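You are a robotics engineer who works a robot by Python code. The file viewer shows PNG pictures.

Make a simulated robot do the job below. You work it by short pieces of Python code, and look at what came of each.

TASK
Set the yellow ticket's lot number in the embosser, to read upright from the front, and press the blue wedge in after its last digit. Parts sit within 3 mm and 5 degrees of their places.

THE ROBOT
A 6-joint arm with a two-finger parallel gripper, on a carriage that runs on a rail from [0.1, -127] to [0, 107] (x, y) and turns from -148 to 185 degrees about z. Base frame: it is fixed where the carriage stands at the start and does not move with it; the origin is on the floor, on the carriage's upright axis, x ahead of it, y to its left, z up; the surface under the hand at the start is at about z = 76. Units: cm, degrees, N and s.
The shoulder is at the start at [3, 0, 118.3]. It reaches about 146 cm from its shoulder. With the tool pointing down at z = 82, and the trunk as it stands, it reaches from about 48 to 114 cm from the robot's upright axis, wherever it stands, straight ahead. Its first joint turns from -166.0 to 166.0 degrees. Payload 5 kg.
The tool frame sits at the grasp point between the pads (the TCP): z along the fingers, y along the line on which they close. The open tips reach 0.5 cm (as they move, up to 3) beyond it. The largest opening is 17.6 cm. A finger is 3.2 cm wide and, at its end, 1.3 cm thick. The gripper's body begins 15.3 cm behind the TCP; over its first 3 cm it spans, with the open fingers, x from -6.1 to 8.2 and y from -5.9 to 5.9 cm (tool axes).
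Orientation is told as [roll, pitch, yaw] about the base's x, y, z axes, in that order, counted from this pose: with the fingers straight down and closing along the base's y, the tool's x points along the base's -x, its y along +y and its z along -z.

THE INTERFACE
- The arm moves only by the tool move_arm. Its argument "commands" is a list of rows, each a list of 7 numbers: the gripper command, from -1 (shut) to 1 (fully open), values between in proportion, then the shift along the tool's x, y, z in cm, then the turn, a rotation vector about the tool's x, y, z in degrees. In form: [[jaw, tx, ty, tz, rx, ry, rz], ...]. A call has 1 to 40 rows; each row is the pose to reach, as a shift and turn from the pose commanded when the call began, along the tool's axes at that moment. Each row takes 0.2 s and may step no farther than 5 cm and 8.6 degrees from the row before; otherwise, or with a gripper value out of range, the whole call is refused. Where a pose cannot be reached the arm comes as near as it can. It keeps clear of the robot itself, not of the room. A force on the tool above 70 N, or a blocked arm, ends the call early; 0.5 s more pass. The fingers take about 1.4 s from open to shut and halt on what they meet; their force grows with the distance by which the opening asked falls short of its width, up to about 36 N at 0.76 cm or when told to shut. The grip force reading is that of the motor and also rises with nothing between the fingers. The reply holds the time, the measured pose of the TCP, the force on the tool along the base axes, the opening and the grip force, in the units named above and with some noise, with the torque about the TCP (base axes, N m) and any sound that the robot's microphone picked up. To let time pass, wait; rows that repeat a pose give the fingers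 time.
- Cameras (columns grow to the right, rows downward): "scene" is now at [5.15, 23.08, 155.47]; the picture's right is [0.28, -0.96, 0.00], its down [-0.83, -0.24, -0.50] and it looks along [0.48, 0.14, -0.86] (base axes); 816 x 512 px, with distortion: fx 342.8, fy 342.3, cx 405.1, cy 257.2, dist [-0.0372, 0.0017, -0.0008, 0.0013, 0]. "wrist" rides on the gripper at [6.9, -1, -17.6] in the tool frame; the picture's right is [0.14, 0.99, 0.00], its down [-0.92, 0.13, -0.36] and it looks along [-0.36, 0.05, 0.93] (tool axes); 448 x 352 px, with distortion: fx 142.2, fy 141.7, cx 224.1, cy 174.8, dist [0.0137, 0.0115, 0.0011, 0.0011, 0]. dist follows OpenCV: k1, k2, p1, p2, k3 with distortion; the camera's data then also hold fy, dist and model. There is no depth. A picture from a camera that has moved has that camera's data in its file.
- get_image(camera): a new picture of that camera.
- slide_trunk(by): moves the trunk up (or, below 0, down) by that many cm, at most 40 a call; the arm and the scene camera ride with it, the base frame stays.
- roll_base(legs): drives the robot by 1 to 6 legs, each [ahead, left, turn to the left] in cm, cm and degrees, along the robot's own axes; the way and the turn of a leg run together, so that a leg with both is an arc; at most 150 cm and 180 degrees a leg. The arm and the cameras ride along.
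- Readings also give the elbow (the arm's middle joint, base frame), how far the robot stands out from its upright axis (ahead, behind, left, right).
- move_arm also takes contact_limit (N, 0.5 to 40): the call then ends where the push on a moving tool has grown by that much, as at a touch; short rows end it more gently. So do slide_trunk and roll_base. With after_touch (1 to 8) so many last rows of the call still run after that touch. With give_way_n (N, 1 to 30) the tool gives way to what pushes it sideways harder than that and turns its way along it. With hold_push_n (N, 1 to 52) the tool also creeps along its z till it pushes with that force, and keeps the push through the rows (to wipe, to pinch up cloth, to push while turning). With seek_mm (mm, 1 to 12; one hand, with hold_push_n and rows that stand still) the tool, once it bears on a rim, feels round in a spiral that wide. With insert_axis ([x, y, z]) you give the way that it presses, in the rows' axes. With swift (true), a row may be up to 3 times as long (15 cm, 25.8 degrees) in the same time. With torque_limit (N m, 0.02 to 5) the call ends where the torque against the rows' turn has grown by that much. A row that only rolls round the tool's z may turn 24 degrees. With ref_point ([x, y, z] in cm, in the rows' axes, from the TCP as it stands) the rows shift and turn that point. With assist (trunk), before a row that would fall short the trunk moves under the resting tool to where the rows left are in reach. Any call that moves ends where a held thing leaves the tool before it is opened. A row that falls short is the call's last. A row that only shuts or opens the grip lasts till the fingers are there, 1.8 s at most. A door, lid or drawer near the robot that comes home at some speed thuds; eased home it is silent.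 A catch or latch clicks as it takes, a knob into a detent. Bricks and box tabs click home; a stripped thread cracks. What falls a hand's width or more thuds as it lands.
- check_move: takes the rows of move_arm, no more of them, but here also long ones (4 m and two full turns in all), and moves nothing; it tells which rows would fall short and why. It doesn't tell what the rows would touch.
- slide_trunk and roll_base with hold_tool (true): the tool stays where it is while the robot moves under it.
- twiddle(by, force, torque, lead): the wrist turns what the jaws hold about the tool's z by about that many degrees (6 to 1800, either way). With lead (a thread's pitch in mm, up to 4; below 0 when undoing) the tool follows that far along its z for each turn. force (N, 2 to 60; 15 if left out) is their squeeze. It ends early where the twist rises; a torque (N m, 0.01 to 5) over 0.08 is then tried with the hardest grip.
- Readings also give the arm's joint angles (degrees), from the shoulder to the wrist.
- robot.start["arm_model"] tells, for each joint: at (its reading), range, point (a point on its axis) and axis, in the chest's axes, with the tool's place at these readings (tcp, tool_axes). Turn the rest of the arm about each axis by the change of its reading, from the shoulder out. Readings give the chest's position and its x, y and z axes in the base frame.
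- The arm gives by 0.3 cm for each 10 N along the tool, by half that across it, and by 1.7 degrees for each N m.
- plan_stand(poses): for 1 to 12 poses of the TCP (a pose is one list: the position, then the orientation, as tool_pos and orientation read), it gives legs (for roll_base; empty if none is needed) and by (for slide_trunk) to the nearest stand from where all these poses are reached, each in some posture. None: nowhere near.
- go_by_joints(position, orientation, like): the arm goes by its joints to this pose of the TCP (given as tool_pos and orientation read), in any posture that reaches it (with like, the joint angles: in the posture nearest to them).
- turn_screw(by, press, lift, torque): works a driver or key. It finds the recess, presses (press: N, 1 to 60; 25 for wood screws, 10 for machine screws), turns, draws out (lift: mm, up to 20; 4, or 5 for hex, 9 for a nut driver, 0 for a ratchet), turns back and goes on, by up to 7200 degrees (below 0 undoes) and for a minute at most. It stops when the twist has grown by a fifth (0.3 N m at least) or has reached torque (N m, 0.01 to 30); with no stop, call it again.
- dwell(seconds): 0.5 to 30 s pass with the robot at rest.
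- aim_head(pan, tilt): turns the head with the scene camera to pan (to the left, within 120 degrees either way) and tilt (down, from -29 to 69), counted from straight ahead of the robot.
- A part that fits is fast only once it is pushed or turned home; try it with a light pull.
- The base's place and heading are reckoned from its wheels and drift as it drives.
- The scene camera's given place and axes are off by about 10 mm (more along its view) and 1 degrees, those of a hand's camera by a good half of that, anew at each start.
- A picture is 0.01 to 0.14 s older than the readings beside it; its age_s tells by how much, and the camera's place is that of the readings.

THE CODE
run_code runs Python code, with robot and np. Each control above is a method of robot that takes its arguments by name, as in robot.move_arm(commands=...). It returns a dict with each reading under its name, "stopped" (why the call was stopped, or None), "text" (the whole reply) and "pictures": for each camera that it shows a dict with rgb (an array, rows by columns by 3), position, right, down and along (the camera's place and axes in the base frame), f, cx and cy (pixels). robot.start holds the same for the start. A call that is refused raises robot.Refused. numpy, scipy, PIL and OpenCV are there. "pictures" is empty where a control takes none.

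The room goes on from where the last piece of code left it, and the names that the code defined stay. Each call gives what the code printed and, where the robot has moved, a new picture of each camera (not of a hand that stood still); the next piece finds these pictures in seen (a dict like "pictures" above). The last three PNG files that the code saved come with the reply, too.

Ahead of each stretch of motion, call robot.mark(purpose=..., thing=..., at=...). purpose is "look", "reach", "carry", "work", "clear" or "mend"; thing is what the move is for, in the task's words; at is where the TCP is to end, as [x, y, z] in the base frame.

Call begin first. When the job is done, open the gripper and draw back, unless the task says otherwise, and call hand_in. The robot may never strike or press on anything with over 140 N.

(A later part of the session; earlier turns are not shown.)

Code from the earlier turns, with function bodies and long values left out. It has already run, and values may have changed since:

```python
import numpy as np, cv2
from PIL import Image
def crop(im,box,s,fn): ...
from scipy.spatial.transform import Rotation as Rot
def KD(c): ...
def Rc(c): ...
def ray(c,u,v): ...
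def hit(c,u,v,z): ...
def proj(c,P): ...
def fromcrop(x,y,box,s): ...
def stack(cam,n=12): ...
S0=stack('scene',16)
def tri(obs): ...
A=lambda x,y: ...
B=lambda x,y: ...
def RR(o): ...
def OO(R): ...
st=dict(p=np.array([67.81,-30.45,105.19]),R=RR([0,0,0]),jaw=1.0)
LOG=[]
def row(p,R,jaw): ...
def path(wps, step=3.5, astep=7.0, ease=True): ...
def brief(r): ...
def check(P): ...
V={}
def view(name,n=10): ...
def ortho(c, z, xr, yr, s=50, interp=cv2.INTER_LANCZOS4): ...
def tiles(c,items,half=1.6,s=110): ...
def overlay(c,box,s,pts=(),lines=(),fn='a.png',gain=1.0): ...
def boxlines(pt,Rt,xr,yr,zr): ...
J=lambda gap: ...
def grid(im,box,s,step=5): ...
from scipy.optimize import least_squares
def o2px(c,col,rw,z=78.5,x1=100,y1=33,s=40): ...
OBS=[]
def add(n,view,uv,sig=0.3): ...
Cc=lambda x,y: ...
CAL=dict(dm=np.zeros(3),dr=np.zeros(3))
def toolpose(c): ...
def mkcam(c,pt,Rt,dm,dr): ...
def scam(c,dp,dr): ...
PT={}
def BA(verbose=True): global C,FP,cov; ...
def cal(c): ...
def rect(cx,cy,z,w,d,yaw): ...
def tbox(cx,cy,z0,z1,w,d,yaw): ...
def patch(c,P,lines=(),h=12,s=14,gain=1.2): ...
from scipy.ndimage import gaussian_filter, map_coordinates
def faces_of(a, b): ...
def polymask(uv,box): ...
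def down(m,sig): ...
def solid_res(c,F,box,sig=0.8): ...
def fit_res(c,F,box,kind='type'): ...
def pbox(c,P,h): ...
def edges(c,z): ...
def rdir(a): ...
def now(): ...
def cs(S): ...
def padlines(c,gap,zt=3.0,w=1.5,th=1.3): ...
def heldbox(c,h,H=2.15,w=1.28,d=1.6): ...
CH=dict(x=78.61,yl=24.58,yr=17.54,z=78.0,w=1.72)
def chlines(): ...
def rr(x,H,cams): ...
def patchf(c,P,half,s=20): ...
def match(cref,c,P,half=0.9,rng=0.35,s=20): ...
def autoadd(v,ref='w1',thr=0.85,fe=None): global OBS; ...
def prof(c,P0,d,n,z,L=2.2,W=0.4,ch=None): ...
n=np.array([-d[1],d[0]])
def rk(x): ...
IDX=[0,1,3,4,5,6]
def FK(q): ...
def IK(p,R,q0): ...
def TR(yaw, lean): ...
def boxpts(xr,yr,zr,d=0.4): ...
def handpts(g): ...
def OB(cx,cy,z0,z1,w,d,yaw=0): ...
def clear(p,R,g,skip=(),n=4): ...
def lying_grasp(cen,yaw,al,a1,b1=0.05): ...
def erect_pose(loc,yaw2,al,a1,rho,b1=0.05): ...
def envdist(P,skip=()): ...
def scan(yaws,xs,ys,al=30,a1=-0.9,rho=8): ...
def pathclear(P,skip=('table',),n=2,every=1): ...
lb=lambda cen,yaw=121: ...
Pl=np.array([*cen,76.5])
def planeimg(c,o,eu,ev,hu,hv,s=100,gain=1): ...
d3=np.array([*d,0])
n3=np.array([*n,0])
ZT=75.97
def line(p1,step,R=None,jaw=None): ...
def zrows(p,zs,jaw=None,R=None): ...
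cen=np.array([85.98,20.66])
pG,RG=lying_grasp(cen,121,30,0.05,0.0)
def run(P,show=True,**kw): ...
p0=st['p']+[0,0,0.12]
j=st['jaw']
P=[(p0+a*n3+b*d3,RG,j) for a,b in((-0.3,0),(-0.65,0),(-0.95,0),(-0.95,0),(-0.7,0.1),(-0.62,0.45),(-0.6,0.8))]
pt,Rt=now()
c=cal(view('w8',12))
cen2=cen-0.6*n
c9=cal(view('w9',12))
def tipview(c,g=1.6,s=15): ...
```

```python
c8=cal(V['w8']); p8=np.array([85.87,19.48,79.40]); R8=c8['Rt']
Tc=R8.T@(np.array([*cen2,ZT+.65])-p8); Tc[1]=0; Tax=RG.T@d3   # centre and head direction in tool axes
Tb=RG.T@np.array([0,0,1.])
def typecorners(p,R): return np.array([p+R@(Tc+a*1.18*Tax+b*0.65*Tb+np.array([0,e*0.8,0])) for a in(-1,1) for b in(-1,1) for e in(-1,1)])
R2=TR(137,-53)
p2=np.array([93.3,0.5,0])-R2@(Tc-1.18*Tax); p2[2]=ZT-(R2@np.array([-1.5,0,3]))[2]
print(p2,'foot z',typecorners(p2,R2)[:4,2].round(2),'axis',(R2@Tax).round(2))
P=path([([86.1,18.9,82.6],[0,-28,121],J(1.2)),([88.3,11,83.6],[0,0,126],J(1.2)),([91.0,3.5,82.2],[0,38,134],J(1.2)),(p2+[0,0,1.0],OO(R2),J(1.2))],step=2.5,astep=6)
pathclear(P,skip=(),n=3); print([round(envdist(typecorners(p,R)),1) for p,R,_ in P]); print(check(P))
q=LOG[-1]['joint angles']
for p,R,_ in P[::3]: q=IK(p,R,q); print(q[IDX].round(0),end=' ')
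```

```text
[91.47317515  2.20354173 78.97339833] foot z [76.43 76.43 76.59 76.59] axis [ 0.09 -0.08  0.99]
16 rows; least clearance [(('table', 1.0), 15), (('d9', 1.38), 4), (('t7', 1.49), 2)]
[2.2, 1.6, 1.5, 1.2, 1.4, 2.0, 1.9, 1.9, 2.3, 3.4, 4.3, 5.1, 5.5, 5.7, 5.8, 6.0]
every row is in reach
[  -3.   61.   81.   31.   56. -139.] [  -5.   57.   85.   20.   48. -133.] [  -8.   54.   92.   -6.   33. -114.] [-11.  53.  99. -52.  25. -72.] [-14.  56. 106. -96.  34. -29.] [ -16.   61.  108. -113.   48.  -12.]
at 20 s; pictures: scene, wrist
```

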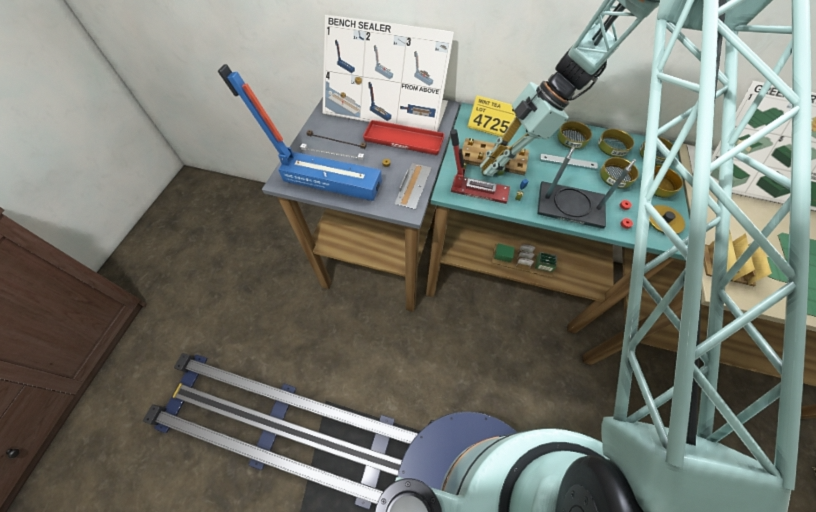

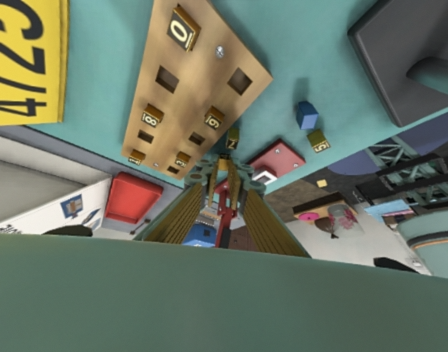

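```python
P=path([([86.1,18.9,82.8],[0,-28,121],J(1.2)),([88.3,11,83.8],[0,0,126],J(1.2)),([91.0,3.3,82.2],[0,38,134],J(1.2)),(p2+[0,0,1.0],OO(R2),J(1.2))],step=2.0,astep=4.5)
pathclear(P,skip=(),n=3)
r=run(P); pt,Rt=now(); print('corner 2',(pt+Rt@np.array([-1.5,0,3.0])).round(2))
c=cal(view('w10',12))
Image.fromarray(np.hstack([tipview(V['w8']),tipview(c,1.2)])).save('a.png')
S6=cs(stack('scene',12)); overlay(S6,(490,110,590,200),10,(),(),'b.png',1.1)
```

```text
21 rows; least clearance [(('table', 1.0), 20), (('rack', 1.38), 0), (('table', 1.45), 19)]
{'stopped': None, 'time_s': 24.9, 'tool_pos': [91.43, 2.17, 79.93], 'orientation': [0.4, 53.1, 137.0], 'wrist_force': [-0.8, -0.1, -0.1], 'torque': [-0.02, -0.03, 0.04], 'finger_gap': 1.59, 'grip_force': 13.8}
actual [91.43  2.16 79.81] [  0.34  52.95 137.16] cmd [91.47  2.2  79.97] [  0.  53. 137.]
corner 2 [92.51  1.13 76.81]
at 25 s; pictures: scene, wrist, a.png, b.png
```

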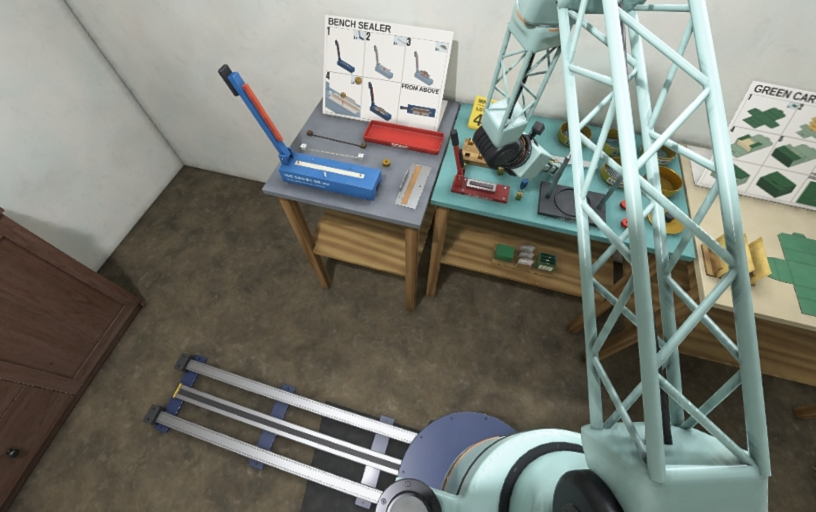

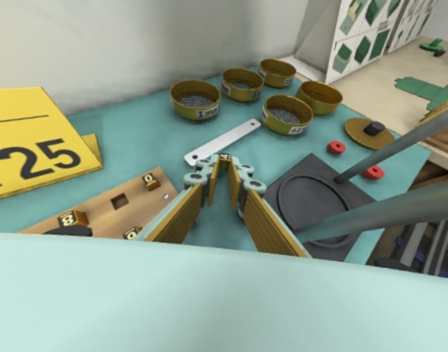

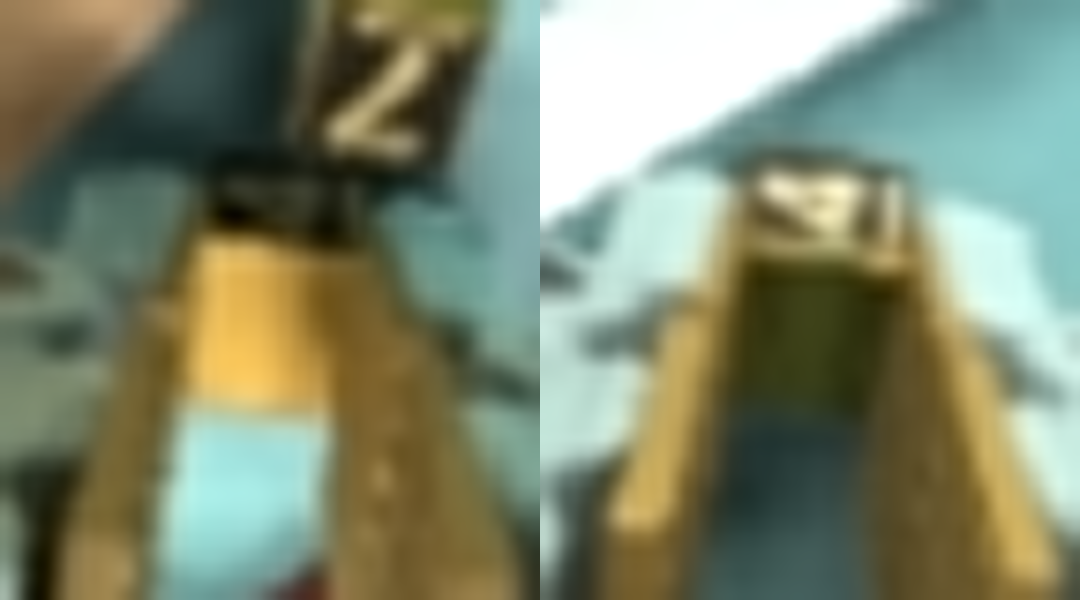

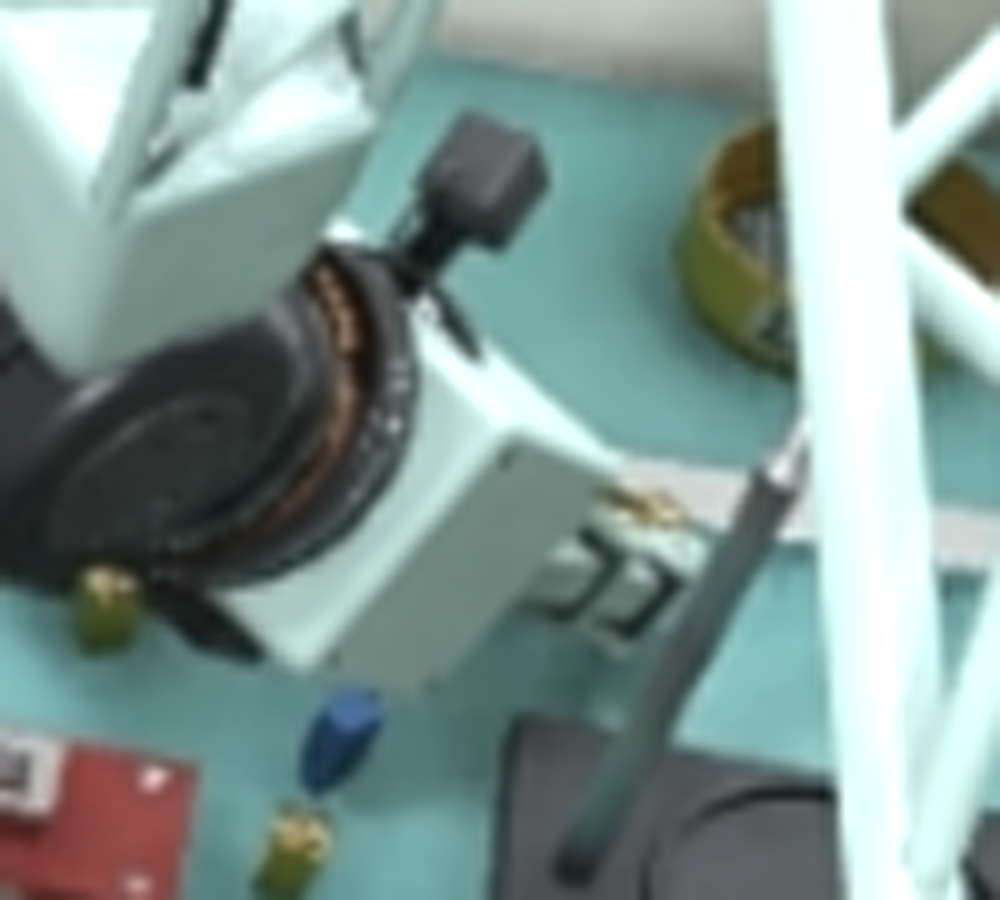

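```python
r=run(zrows(st['p'],st['p'][2]-np.array([0.35,0.6,0.72,0.82,0.92,1.02,1.12,1.22])),contact_limit=3)
pt,Rt=now(); print('corner 2',(pt+Rt@np.array([-1.5,0,3.0])).round(2),typecorners(pt,Rt)[:4,2].round(2))
if r['stopped']:
    r=run([(st['p'],st['R'],J(2.6))]*2)
c=cal(view('w11',12))
Image.fromarray(np.hstack([tipview(V['w10'],1.2),tipview(c,1.2)])).save('a.png')
```

```text
STOP stopped in row 8: the force on the tool changed by as much as was asked; the commanded pose now lies on the row's line, as far along as the tool got
{'stopped': "stopped in row 8: the force on the tool changed by as much as was asked; the commanded pose now lies on the row's line, as far along as the tool got", 'time_s': 26.9, 'tool_pos': [91.47, 2.18, 78.95], 'orientation': [0.4, 53.1, 137.0], 'wrist_force': [0.0, 0.8, -1.0], 'torque': [0.03, 0.02, 0.01], 'finger_gap': 1.59, 'grip_force': 13.9}
actual [91.46  2.19 78.99] [  0.43  52.96 137.09] cmd [91.47  2.2  78.95] [  0.  53. 137.]
corner 2 [92.54  1.16 75.98] [76.44 76.45 76.6  76.6 ]
{'stopped': None, 'time_s': 27.9, 'tool_pos': [91.48, 2.2, 78.99], 'orientation': [-0.1, 53.2, 136.7], 'wrist_force': [-0.4, 0.2, 0.2], 'torque': [-0.04, 0.01, 0.0], 'finger_gap': 2.62, 'grip_force': 0.0}
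at 28 s; pictures: scene, wrist, a.png
```

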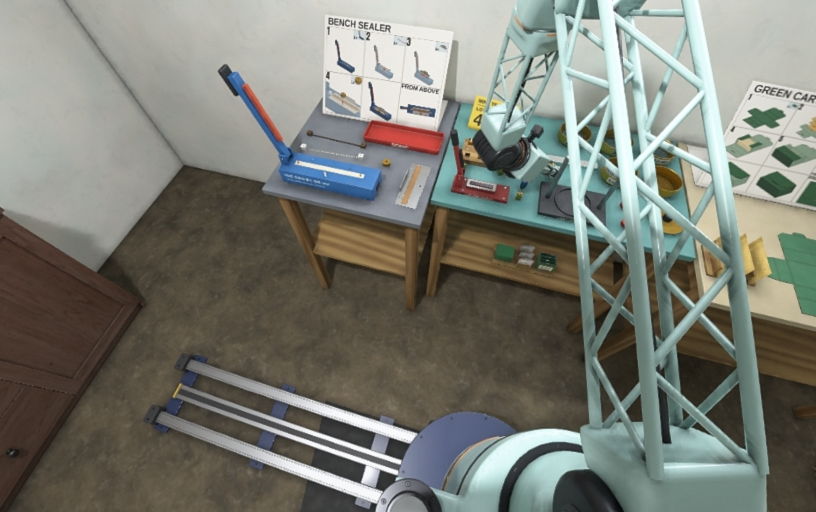

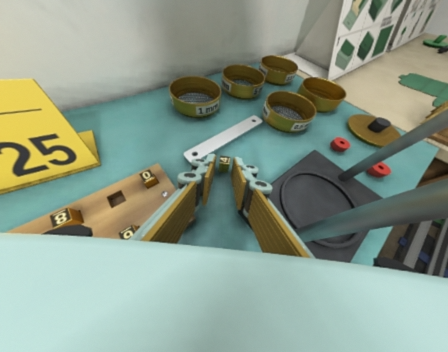

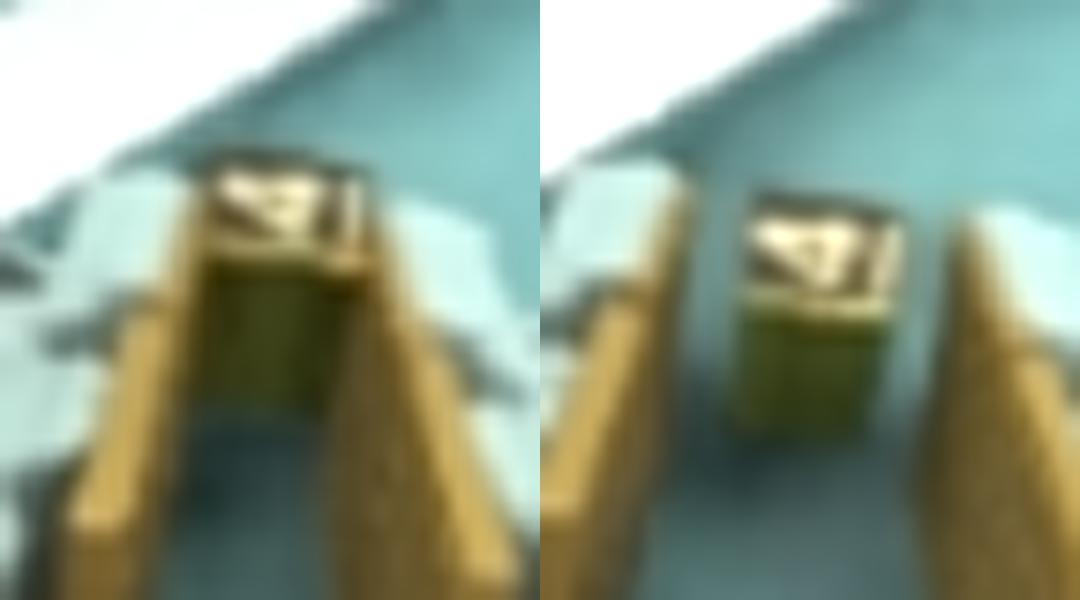

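```python
TH=2.33
def fit_type(cams,x0,H=TH,z0=None,w=1.3,dd=1.6,h=9):
    z0=ZT if z0 is None else z0
    bx=[pbox(cc,[x0[0],x0[1],z0+H/2],h) for cc in cams]
    def f(x):
        F=faces_of(rect(x[0],x[1],z0,w,dd,x[2]),rect(x[0],x[1],z0+H,w,dd,x[2]))
        return np.concatenate([fit_res(cc,F,b) for cc,b in zip(cams,bx)])
    return least_squares(f,x0,x_scale=[.1,.1,5]).x
u,v=fromcrop(825-540,252,(206,143),15); P4=hit(c,u,v,ZT+TH); print(P4)
g=np.array([P4[0],P4[1],ZT+TH-1.15+3.0])+0.3*rdir(47)
P=path([(st['p']+[-0.1,0.1,2.0],[0,48,137],J(3.2)),([92.6,1.2,83.2],[0,20,137],J(3.2)),(g+[0,0,2.2],[0,0,137],J(3.2))],step=2,astep=5)
pathclear(P,skip=(),n=3); print([round(float((p+R@np.array([-1.5,0,3]))[2]),1) for p,R,_ in P])
robot.mark(purpose="reach",thing="type 4",at=g.round(2).tolist())
r=run(P); now(); c=cal(view('w12',12))
x=fit_type([c],[P4[0],P4[1],47],h=8); print(x)
Image.fromarray(np.hstack([patch(c,P4,h=18,s=15,gain=1.2),patch(c,P4,tbox(x[0],x[1],ZT,ZT+TH,1.3,1.6,x[2])+padlines(c,3.2),h=18,s=15,gain=1.2)])).save('a.png')
```

```text
[93.33627441  0.32265165 78.3       ]
12 rows; least clearance [(('post', 1.37), 2), (('post', 1.37), 3), (('post', 1.37), 6)]
[77.4, 78.1, 78.6, 79.1, 79.5, 79.7, 79.9, 79.9, 79.8, 79.7, 79.5, 79.3]
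{'stopped': None, 'time_s': 30.9, 'tool_pos': [93.36, 0.11, 82.46], 'orientation': [0.1, 0.2, 136.6], 'wrist_force': [-0.6, -0.2, 1.0], 'torque': [-0.09, -0.03, -0.04], 'finger_gap': 3.24, 'grip_force': 0.1}
actual [9.353e+01 6.000e-02 8.241e+01] [ -0.     0.17 136.6 ] cmd [93.56  0.12 82.35] [  0.   0. 137.]
[93.27534647  0.48191691 47.2984101 ]
at 31 s; pictures: scene, wrist, a.png
```

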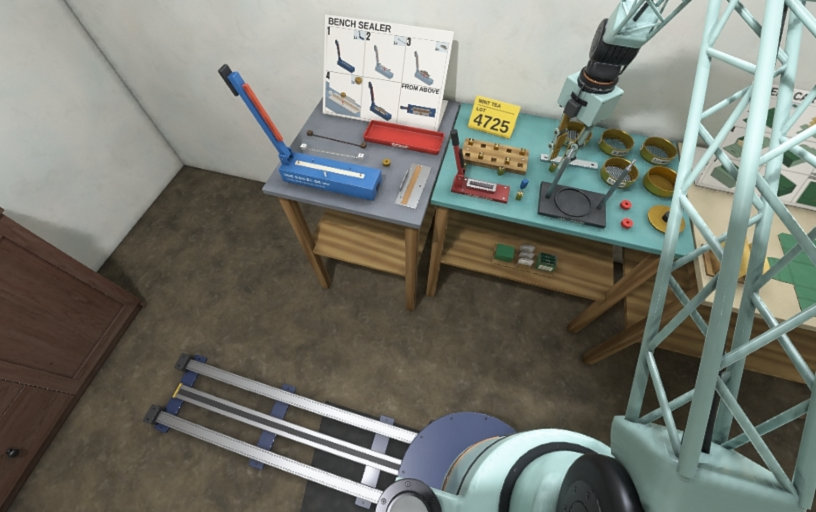

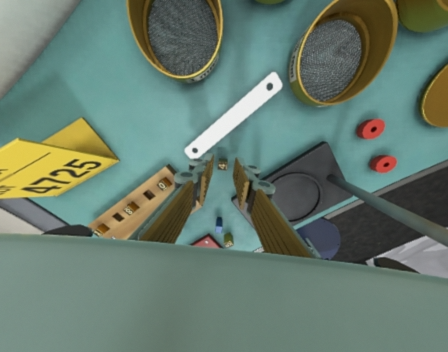

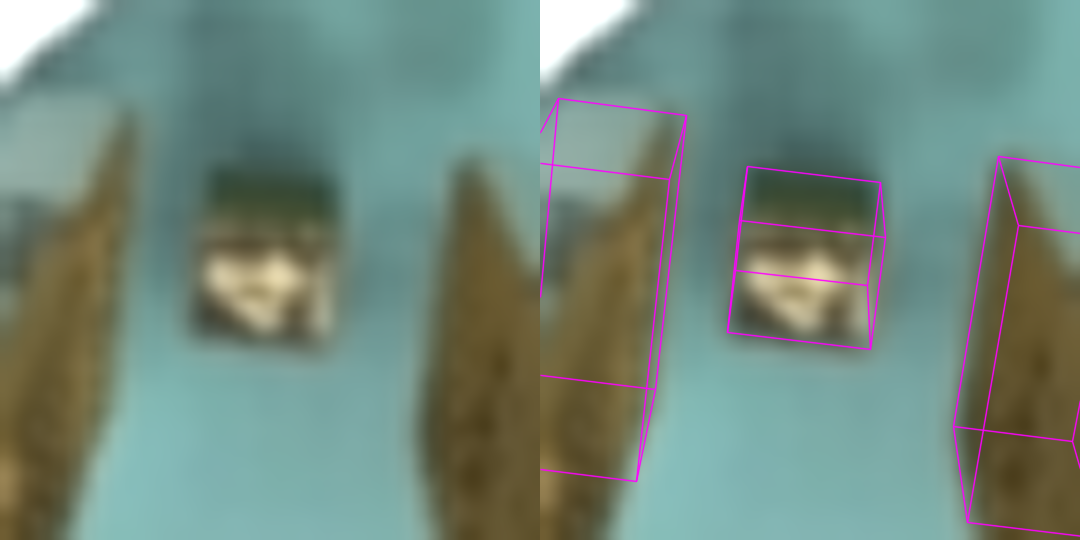

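```python
def goal_from(c,P,off,depth,yaw):
    # TCP goal in command terms, from the type's top as seen relative to the hand
    g=np.array([P[0],P[1],P[2]-depth+3.0])-RR([0,0,yaw])@np.array([-off,0,0])
    e=st['p']-c['pt']; 
    return g+0.6*e
g=goal_from(c,[x[0],x[1],ZT+TH],0.2,1.15,137.3); print(g)
r=run(path([(g,[0,0,137.3],J(2.7))],step=1.2)+[(g,RR([0,0,137.3]),J(1.2))]*2)
ca=cal(view('w13',10)); now()
robot.mark(purpose="carry",thing="type 4",at=[78.6,23.6,81.2])
r=run(line(st['p']+[0,0,0.6],0.3)); cb=cal(view('w14',10))
def held_from(c,u,v,zt): 
    o=c['Rt'].T@(c['position']-c['pt']); dd=c['Rt'].T@ray(c,u,v); return o+dd*(zt-o[2])/dd[2]
held=np.array([-0.2,0,1.85])
Image.fromarray(np.hstack([tipview(ca,1.4,10),tipview(cb,1.4,10),overlay(cb,(206,143,242,183),10,(),heldbox(cb,held,TH,1.3),None,1.4)])).save('a.png')
```

```text
[93.43888476  0.38194372 80.11432232]
{'stopped': None, 'time_s': 32.5, 'tool_pos': [93.36, 0.27, 80.09], 'orientation': [0.1, 0.1, 136.8], 'wrist_force': [0.0, 0.5, -0.8], 'torque': [0.02, -0.02, -0.01], 'finger_gap': 1.62, 'grip_force': 14.0}
actual [93.43  0.2  80.08] [9.0000e-02 4.0000e-02 1.3698e+02] cmd [93.44  0.38 80.11] [  0.    0.  137.3]
{'stopped': None, 'time_s': 33.4, 'tool_pos': [93.4, 0.33, 80.61], 'orientation': [0.2, 0.2, 136.8], 'wrist_force': [-0.1, -0.1, -0.6], 'torque': [0.01, -0.03, 0.03], 'finger_gap': 1.62, 'grip_force': 13.7}
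at 33 s; pictures: scene, wrist, a.png
```

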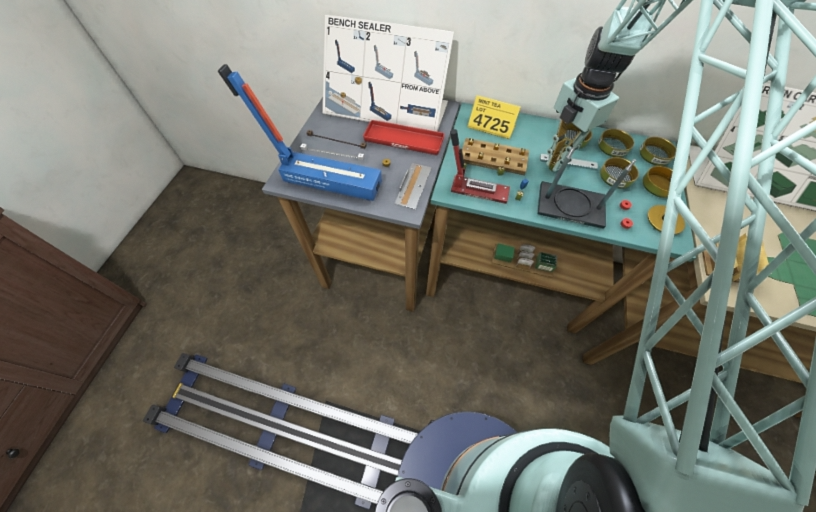

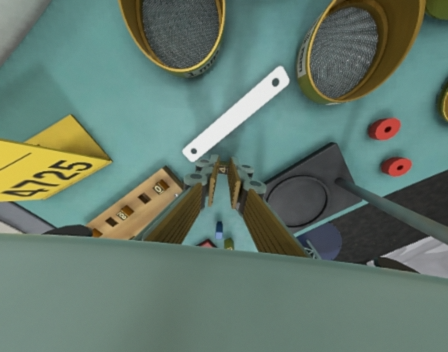

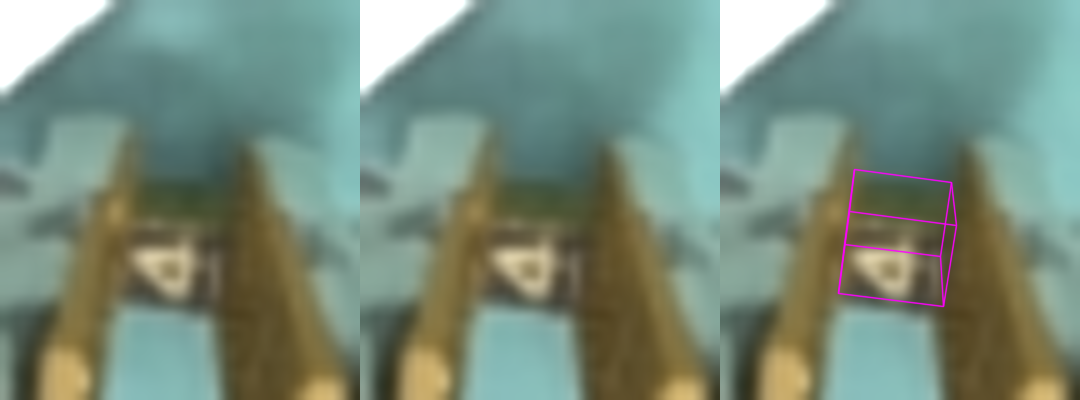

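```python
held=np.array([-0.32,0,1.82])
for v in('w1','w2'): print(v);edges(C[v],78.2)
CH.update(z=78.2)
tgt=np.array([78.63,23.55+held[0],82.95]); j=J(1.2)
P=path([([93.0,1.0,83.4],[0,0,135],j),([86.5,11.5,84.3],[0,0,112],j),([79.6,21.9,83.9],[0,0,92],j),(tgt,[0,0,90],j)],step=2.6,astep=6)
pathclear(P,skip=(),n=3)
r=run(P); now(); c=cal(view('w15',20))
def chanview(c,held,H=TH,w=1.3,extra=()):
    i1=overlay(c,(204,125,246,195),13,(),heldbox(c,held,H,w)+chlines()+list(extra),None,1.1); i2=overlay(c,(204,125,246,195),13,(),(),None,1.1)
    Image.fromarray(np.hstack([i2,i1])).save('a.png')
chanview(c,held)
S7=cs(stack('scene',8)); overlay(S7,(445,120,525,205),11,(),heldbox(c,held)+chlines(),'c.png')
```

```text
w1
  x edges 24 [80.12 79.5  77.8  77.1 ]
  x edges 22.5 [80.16 79.49 77.8  77.08]
  x edges 21 [80.16 79.49 77.83 77.09 75.89]
  x edges 19.5 [80.18 79.5  77.83 77.07 76.05]
  y edges [25.39 24.64 17.58 16.76]
w2
  x edges 24 [80.13 79.4  77.82 76.97 76.29]
  x edges 22.5 [80.14 79.43 77.8  77.03 76.36]
  x edges 21 [80.18 79.48 77.81 77.09 76.24]
  x edges 19.5 [77.8  77.12 76.47]
  y edges [25.48 24.52]
13 rows; least clearance [(('hinge', 1.47), 12), (('frame', 2.66), 11), (('wedge', 2.76), 6)]
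{'stopped': None, 'time_s': 36.4, 'tool_pos': [78.66, 23.25, 83.1], 'orientation': [-0.3, -0.2, 89.9], 'wrist_force': [0.2, 0.5, -0.8], 'torque': [-0.03, 0.02, -0.02], 'finger_gap': 1.62, 'grip_force': 14.0}
actual [78.73 23.17 82.82] [-0.21 -0.24 90.11] cmd [78.63 23.23 82.95] [ 0.  0. 90.]
at 36 s; pictures: scene, wrist, a.png, c.png
```

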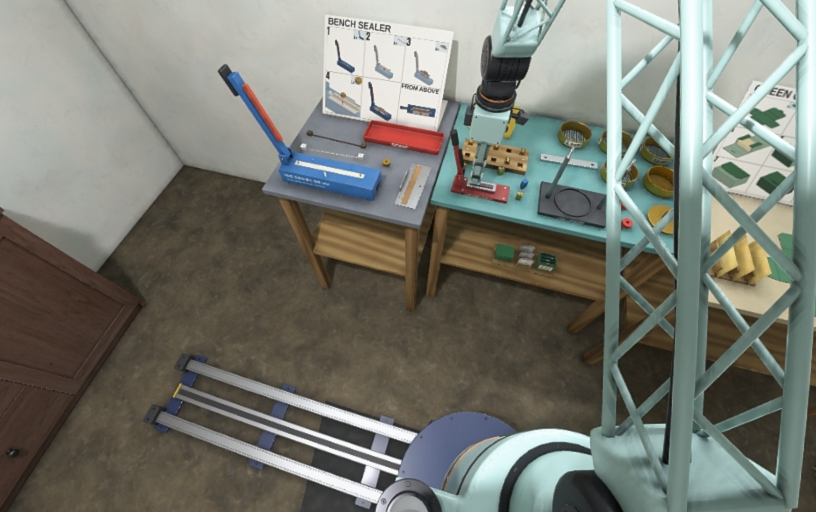

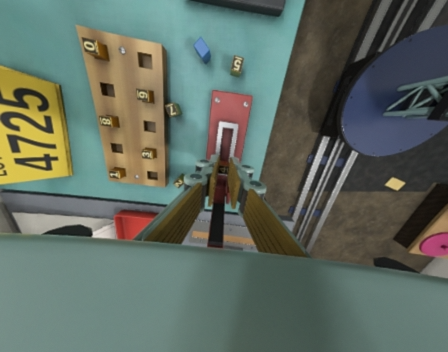

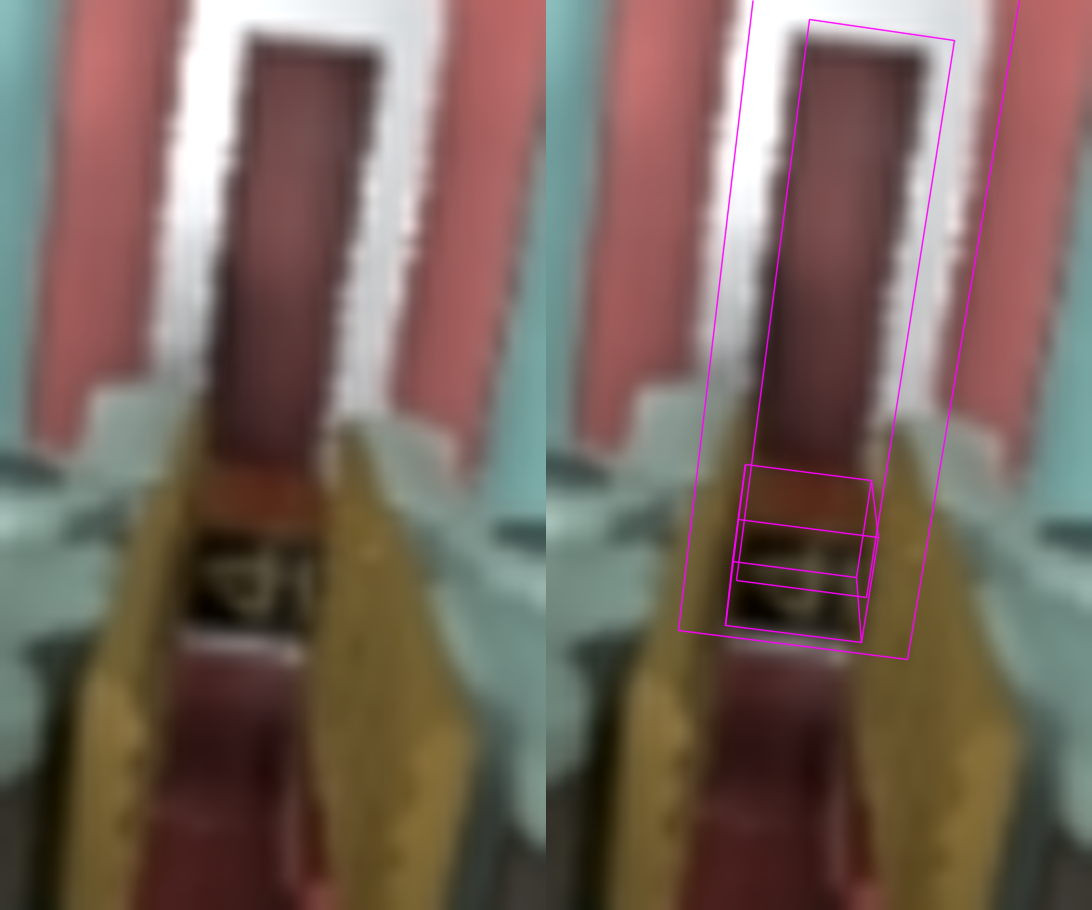

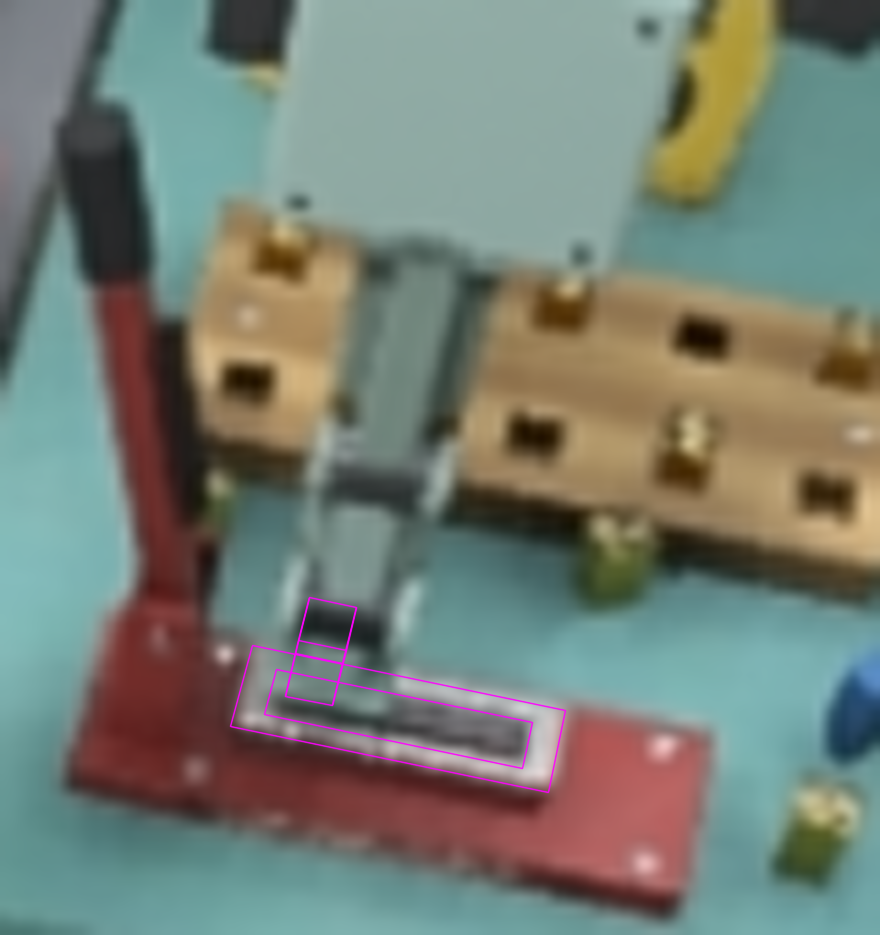

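```python
STATIC=['rBL','rBR','rFL','rFR','h1','h2','h3','h4','h5','rs1','rs2','sBL','sBR','sFR','hole1','d0','d8','d9','d3','cBR','cFR','cBL','cFL']
def refine(c,verbose=True,fe=None):
    c=cal(c); cr=C['w1']; ob=[]
    for n in fe or STATIC:
        o=[o for o in OBS if o[0]==n and o[1]=='w1']
        if not o: continue
        P=hit(cr,*o[0][2],PT[n][2]); uv=proj(c,P)[0]
        if not(8<uv[0]<440 and 8<uv[1]<228): continue
        Q,q=match(cr,c,P,half=1.0 if n[0]=='h' else 0.55 if n[0] in 'dt' else 0.6,rng=0.5)
        if q>0.84: ob.append((PT[n],proj(c,Q)[0]))
    Ps=np.array([o[0] for o in ob]);UV=np.array([o[1] for o in ob]); pt,Rt=c['pt'],c['Rt']
    mk=lambda e:mkcam(c,pt+e[:3],Rot.from_rotvec(e[3:],degrees=True).as_matrix()@Rt,CAL['dm'],CAL['dr'])
    s=least_squares(lambda e:np.r_[((proj(mk(e),Ps)-UV)/0.25).ravel(),e[:3]/0.12,e[3:]/0.12],np.zeros(6),loss='soft_l1')
    d=mk(s.x)
    if verbose: print('refined',len(ob),'pts',d['pt'].round(2),OO(d['Rt']).round(2),'shift',s.x.round(2),'rms px',np.sqrt(np.mean((proj(d,Ps)-UV)**2)).round(2))
    return d
def chan_x(c,ys,z=78.2):
    out=[]
    for y in ys:
        xs=np.arange(76.3,81,0.02); pr=0
        for dy in np.linspace(-.4,.4,9):
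            uv=proj(c,np.c_[xs,np.full_like(xs,y+dy),np.full_like(xs,z)]); pr=pr+map_coordinates(c['avg'][...,1],[uv[:,1],uv[:,0]],order=3)
        g=np.gradient(pr); f=lambda a,b,sg:xs[(xs>a)&(xs<b)][np.argmax(sg*g[(xs>a)&(xs<b)])]
        e=[f(76.6,77.5,1),f(77.4,78.3,-1),f(79.0,79.9,1),f(79.8,80.7,-1)]; out.append((e[1]+e[2])/2)
        print('  y',y,np.round(e,2),'centre in/out',round((e[1]+e[2])/2,2),round((e[0]+e[3])/2,2),'width',round(e[2]-e[1],2))
    return out
cr=refine(V['w15']); chan_x(cr,(18.3,19.2,20.1,21,21.6))
print('foot',(cr['pt']+cr['Rt']@(held+[0,0,TH])).round(2))
chanview(cr,held)
# pads' centre line, from the fingers' outer edges and the caps
def capcentre(c,gap):
    out=[]
    for b in(-1,1):
        P=c['pt']+c['Rt']@np.array([1.6,b*(gap/2+1.84),-1.18]); u,v=proj(c,P)[0]
        U,Vv=np.meshgrid(np.arange(-5,5.01,.25),np.arange(-1.75,1.76,.25)); Vv=Vv+0.14*U
        I=map_coordinates(c['avg'][...,1],[v+Vv,u+U],order=3); w=np.clip(np.percentile(I,60)-I,0,None)**2
        uv=np.array([u+(U*w).sum()/w.sum(),v+(Vv*w).sum()/w.sum()]); out.append(held_from(c,*uv,-1.18))
    return np.round(out,2).tolist(),round(float((out[0][1]+out[1][1])/2),3)
for v,gp in(('w15',1.6),('w14',1.6),('w12',3.2),('w3',3.0),('w10',1.6),('w4',1.03)): print(v,capcentre(cal(V[v]),gp))
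```

```text
refined 18 pts [78.6  23.02 83.  ] [-0.15 -0.23 90.15] shift [-0.13 -0.15  0.19 -0.01  0.06  0.04] rms px 0.61
  y 18.3 [77.18 77.84 79.52 80.22] centre in/out 78.68 78.7 width 1.68
  y 19.2 [77.16 77.86 79.52 80.22] centre in/out 78.69 78.69 width 1.66
  y 20.1 [77.16 77.88 79.52 80.22] centre in/out 78.7 78.69 width 1.64
  y 21 [77.18 77.88 79.52 80.2 ] centre in/out 78.7 78.69 width 1.64
  y 21.6 [77.14 77.84 79.48 80.18] centre in/out 78.66 78.66 width 1.64
foot [78.61 23.36 78.86]
w15 ([[1.56, -2.52, -1.18], [1.53, 2.63, -1.18]], 0.054)
w14 ([[1.54, -2.58, -1.18], [1.53, 2.63, -1.18]], 0.026)
w12 ([[1.55, -3.42, -1.18], [1.57, 3.48, -1.18]], 0.033)
w3 ([[1.6, -3.38, -1.18], [1.57, 3.39, -1.18]], 0.005)
w10 ([[1.55, -2.57, -1.18], [1.56, 2.66, -1.18]], 0.042)
w4 ([[1.54, -2.36, -1.18], [1.65, 2.56, -1.18]], 0.099)
at 36 s; pictures: a.png
```

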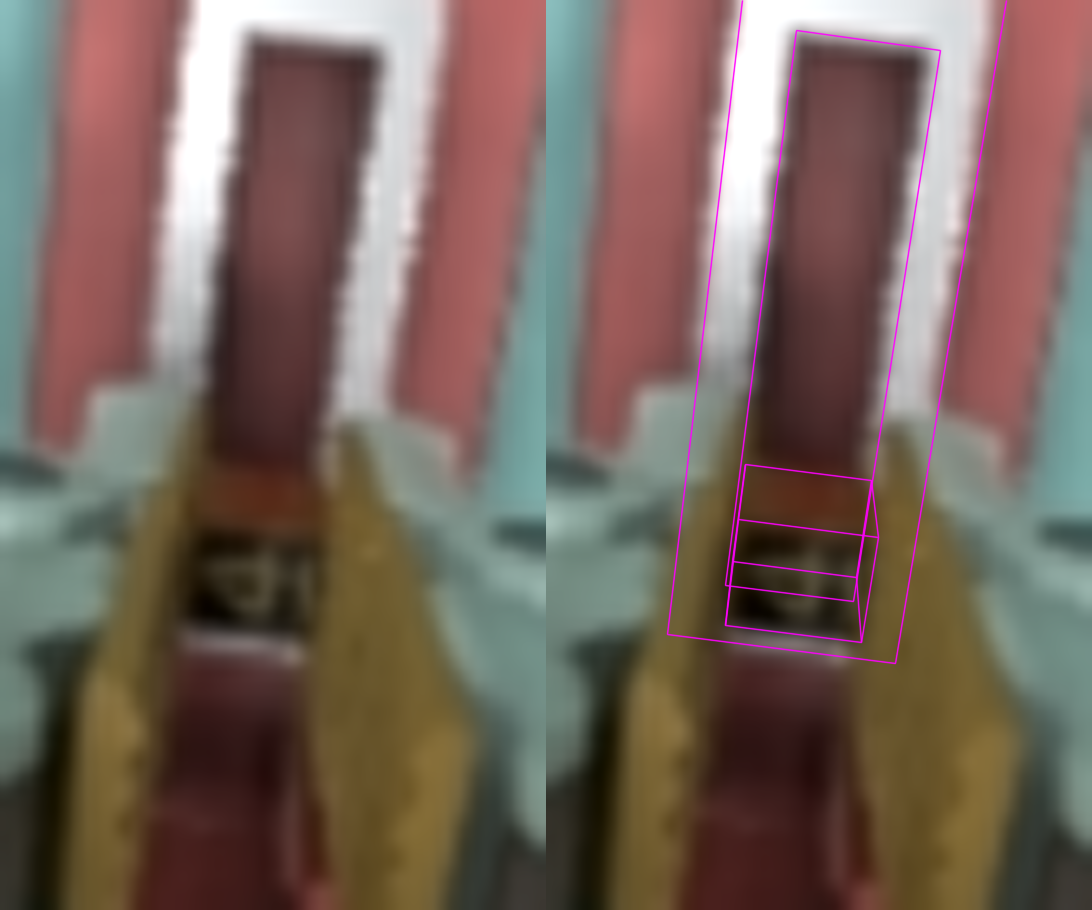

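```python
CH.update(x=78.67)
p=st['p']+[0.11,0.2,0]
r=run(zrows(p,[82.7,82.5,82.35,82.2,82.05,81.85,81.65,81.45]),contact_limit=4)
cr=refine(view('w16',12)); chan_x(cr,(19.2,21)); print('foot',(cr['pt']+cr['Rt']@(held+[0,0.04,TH])).round(2)); chanview(cr,held)
```

```text
{'stopped': None, 'time_s': 38.3, 'tool_pos': [78.71, 23.47, 81.46], 'orientation': [0.4, -0.3, 90.1], 'wrist_force': [-1.4, 0.8, -0.7], 'torque': [-0.02, 0.14, 0.01], 'finger_gap': 1.62, 'grip_force': 13.6}
refined 15 pts [78.7  23.31 81.48] [ 0.13 -0.23 90.17] shift [-0.13  0.02  0.09  0.04 -0.03  0.06] rms px 0.23
  y 19.2 [77.18 77.84 79.52 80.2 ] centre in/out 78.68 78.69 width 1.68
  y 21 [77.14 77.86 79.52 80.22] centre in/out 78.69 78.68 width 1.66
foot [78.65 23.65 77.33]
at 38 s; pictures: scene, wrist, a.png
```

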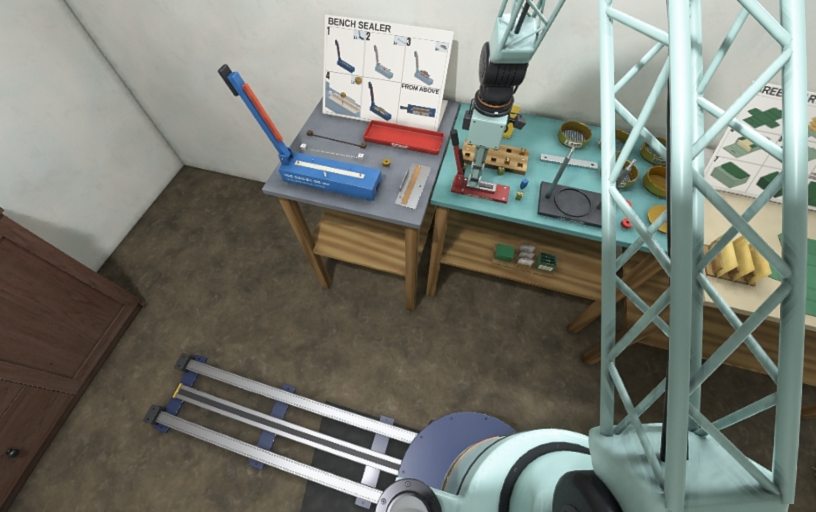

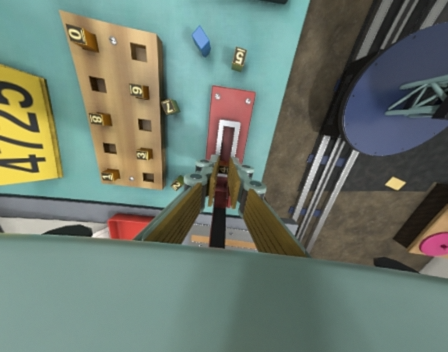

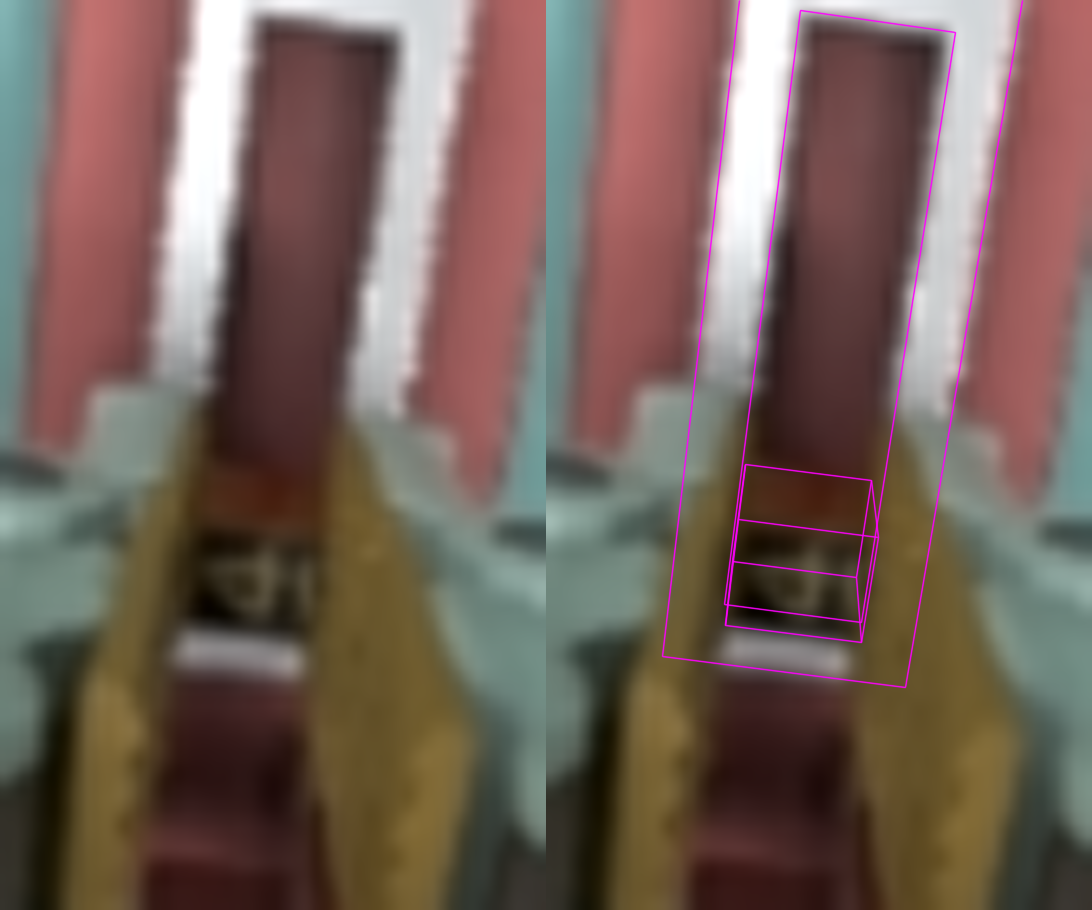

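```python
p=st['p']+[-0.04,0.22,0]
r=run(zrows(p,[81.4,81.3,81.2,81.1,81.0,80.9]),contact_limit=3)
cr=refine(view('w17',6)); print('foot',(cr['pt']+cr['Rt']@(held+[0,0.04,TH])).round(2))
robot.mark(purpose="clear",thing="type 4",at=[78.7,23.4,83.5])
r=run([(st['p'],st['R'],J(2.6))]*2)
cr=refine(view('w18',12)); ZF=76.8
x=fit_type([cr],[78.67,23.9,0],z0=ZF,h=6); print(x)
chanview(cr,held,extra=tbox(78.67,23.9,ZF,ZF+TH,1.3,1.6,0))
# lever top, on the embosser's middle plane
sc=cs(S0); u,v=Cc(105,20); dd=ray(sc,u,v); print('lever top',(sc['position']+dd*(78.67-sc['position'][0])/dd[0]).round(1))
```

```text
STOP stopped in row 3: the force on the tool changed by as much as was asked; the commanded pose now lies on the row's line, as far along as the tool got
{'stopped': "stopped in row 3: the force on the tool changed by as much as was asked; the commanded pose now lies on the row's line, as far along as the tool got", 'time_s': 39.4, 'tool_pos': [78.76, 23.5, 81.28], 'orientation': [-0.1, -0.2, 90.0], 'wrist_force': [-0.1, -0.6, 0.3], 'torque': [-0.06, 0.06, 0.0], 'finger_gap': 1.62, 'grip_force': 14.4}
refined 15 pts [78.68 23.49 81.45] [-0.17 -0.22 90.17] shift [-0.19 -0.04  0.1   0.05 -0.    0.04] rms px 0.66
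foot [78.65 23.83 77.3 ]
{'stopped': None, 'time_s': 40.1, 'tool_pos': [78.7, 23.64, 81.47], 'orientation': [0.1, -0.1, 89.8], 'wrist_force': [-0.6, 0.6, 2.3], 'torque': [0.03, -0.03, -0.04], 'finger_gap': 2.66, 'grip_force': 0.1}
refined 17 pts [78.67 23.59 81.55] [-3.000e-02 -1.200e-01  8.987e+01] shift [-0.1   0.01  0.08  0.09  0.02 -0.  ] rms px 0.62
[78.62925149 23.89428974  7.19513746]
lever top [78.7 31.4 95.4]
at 40 s; pictures: scene, wrist, a.png
```

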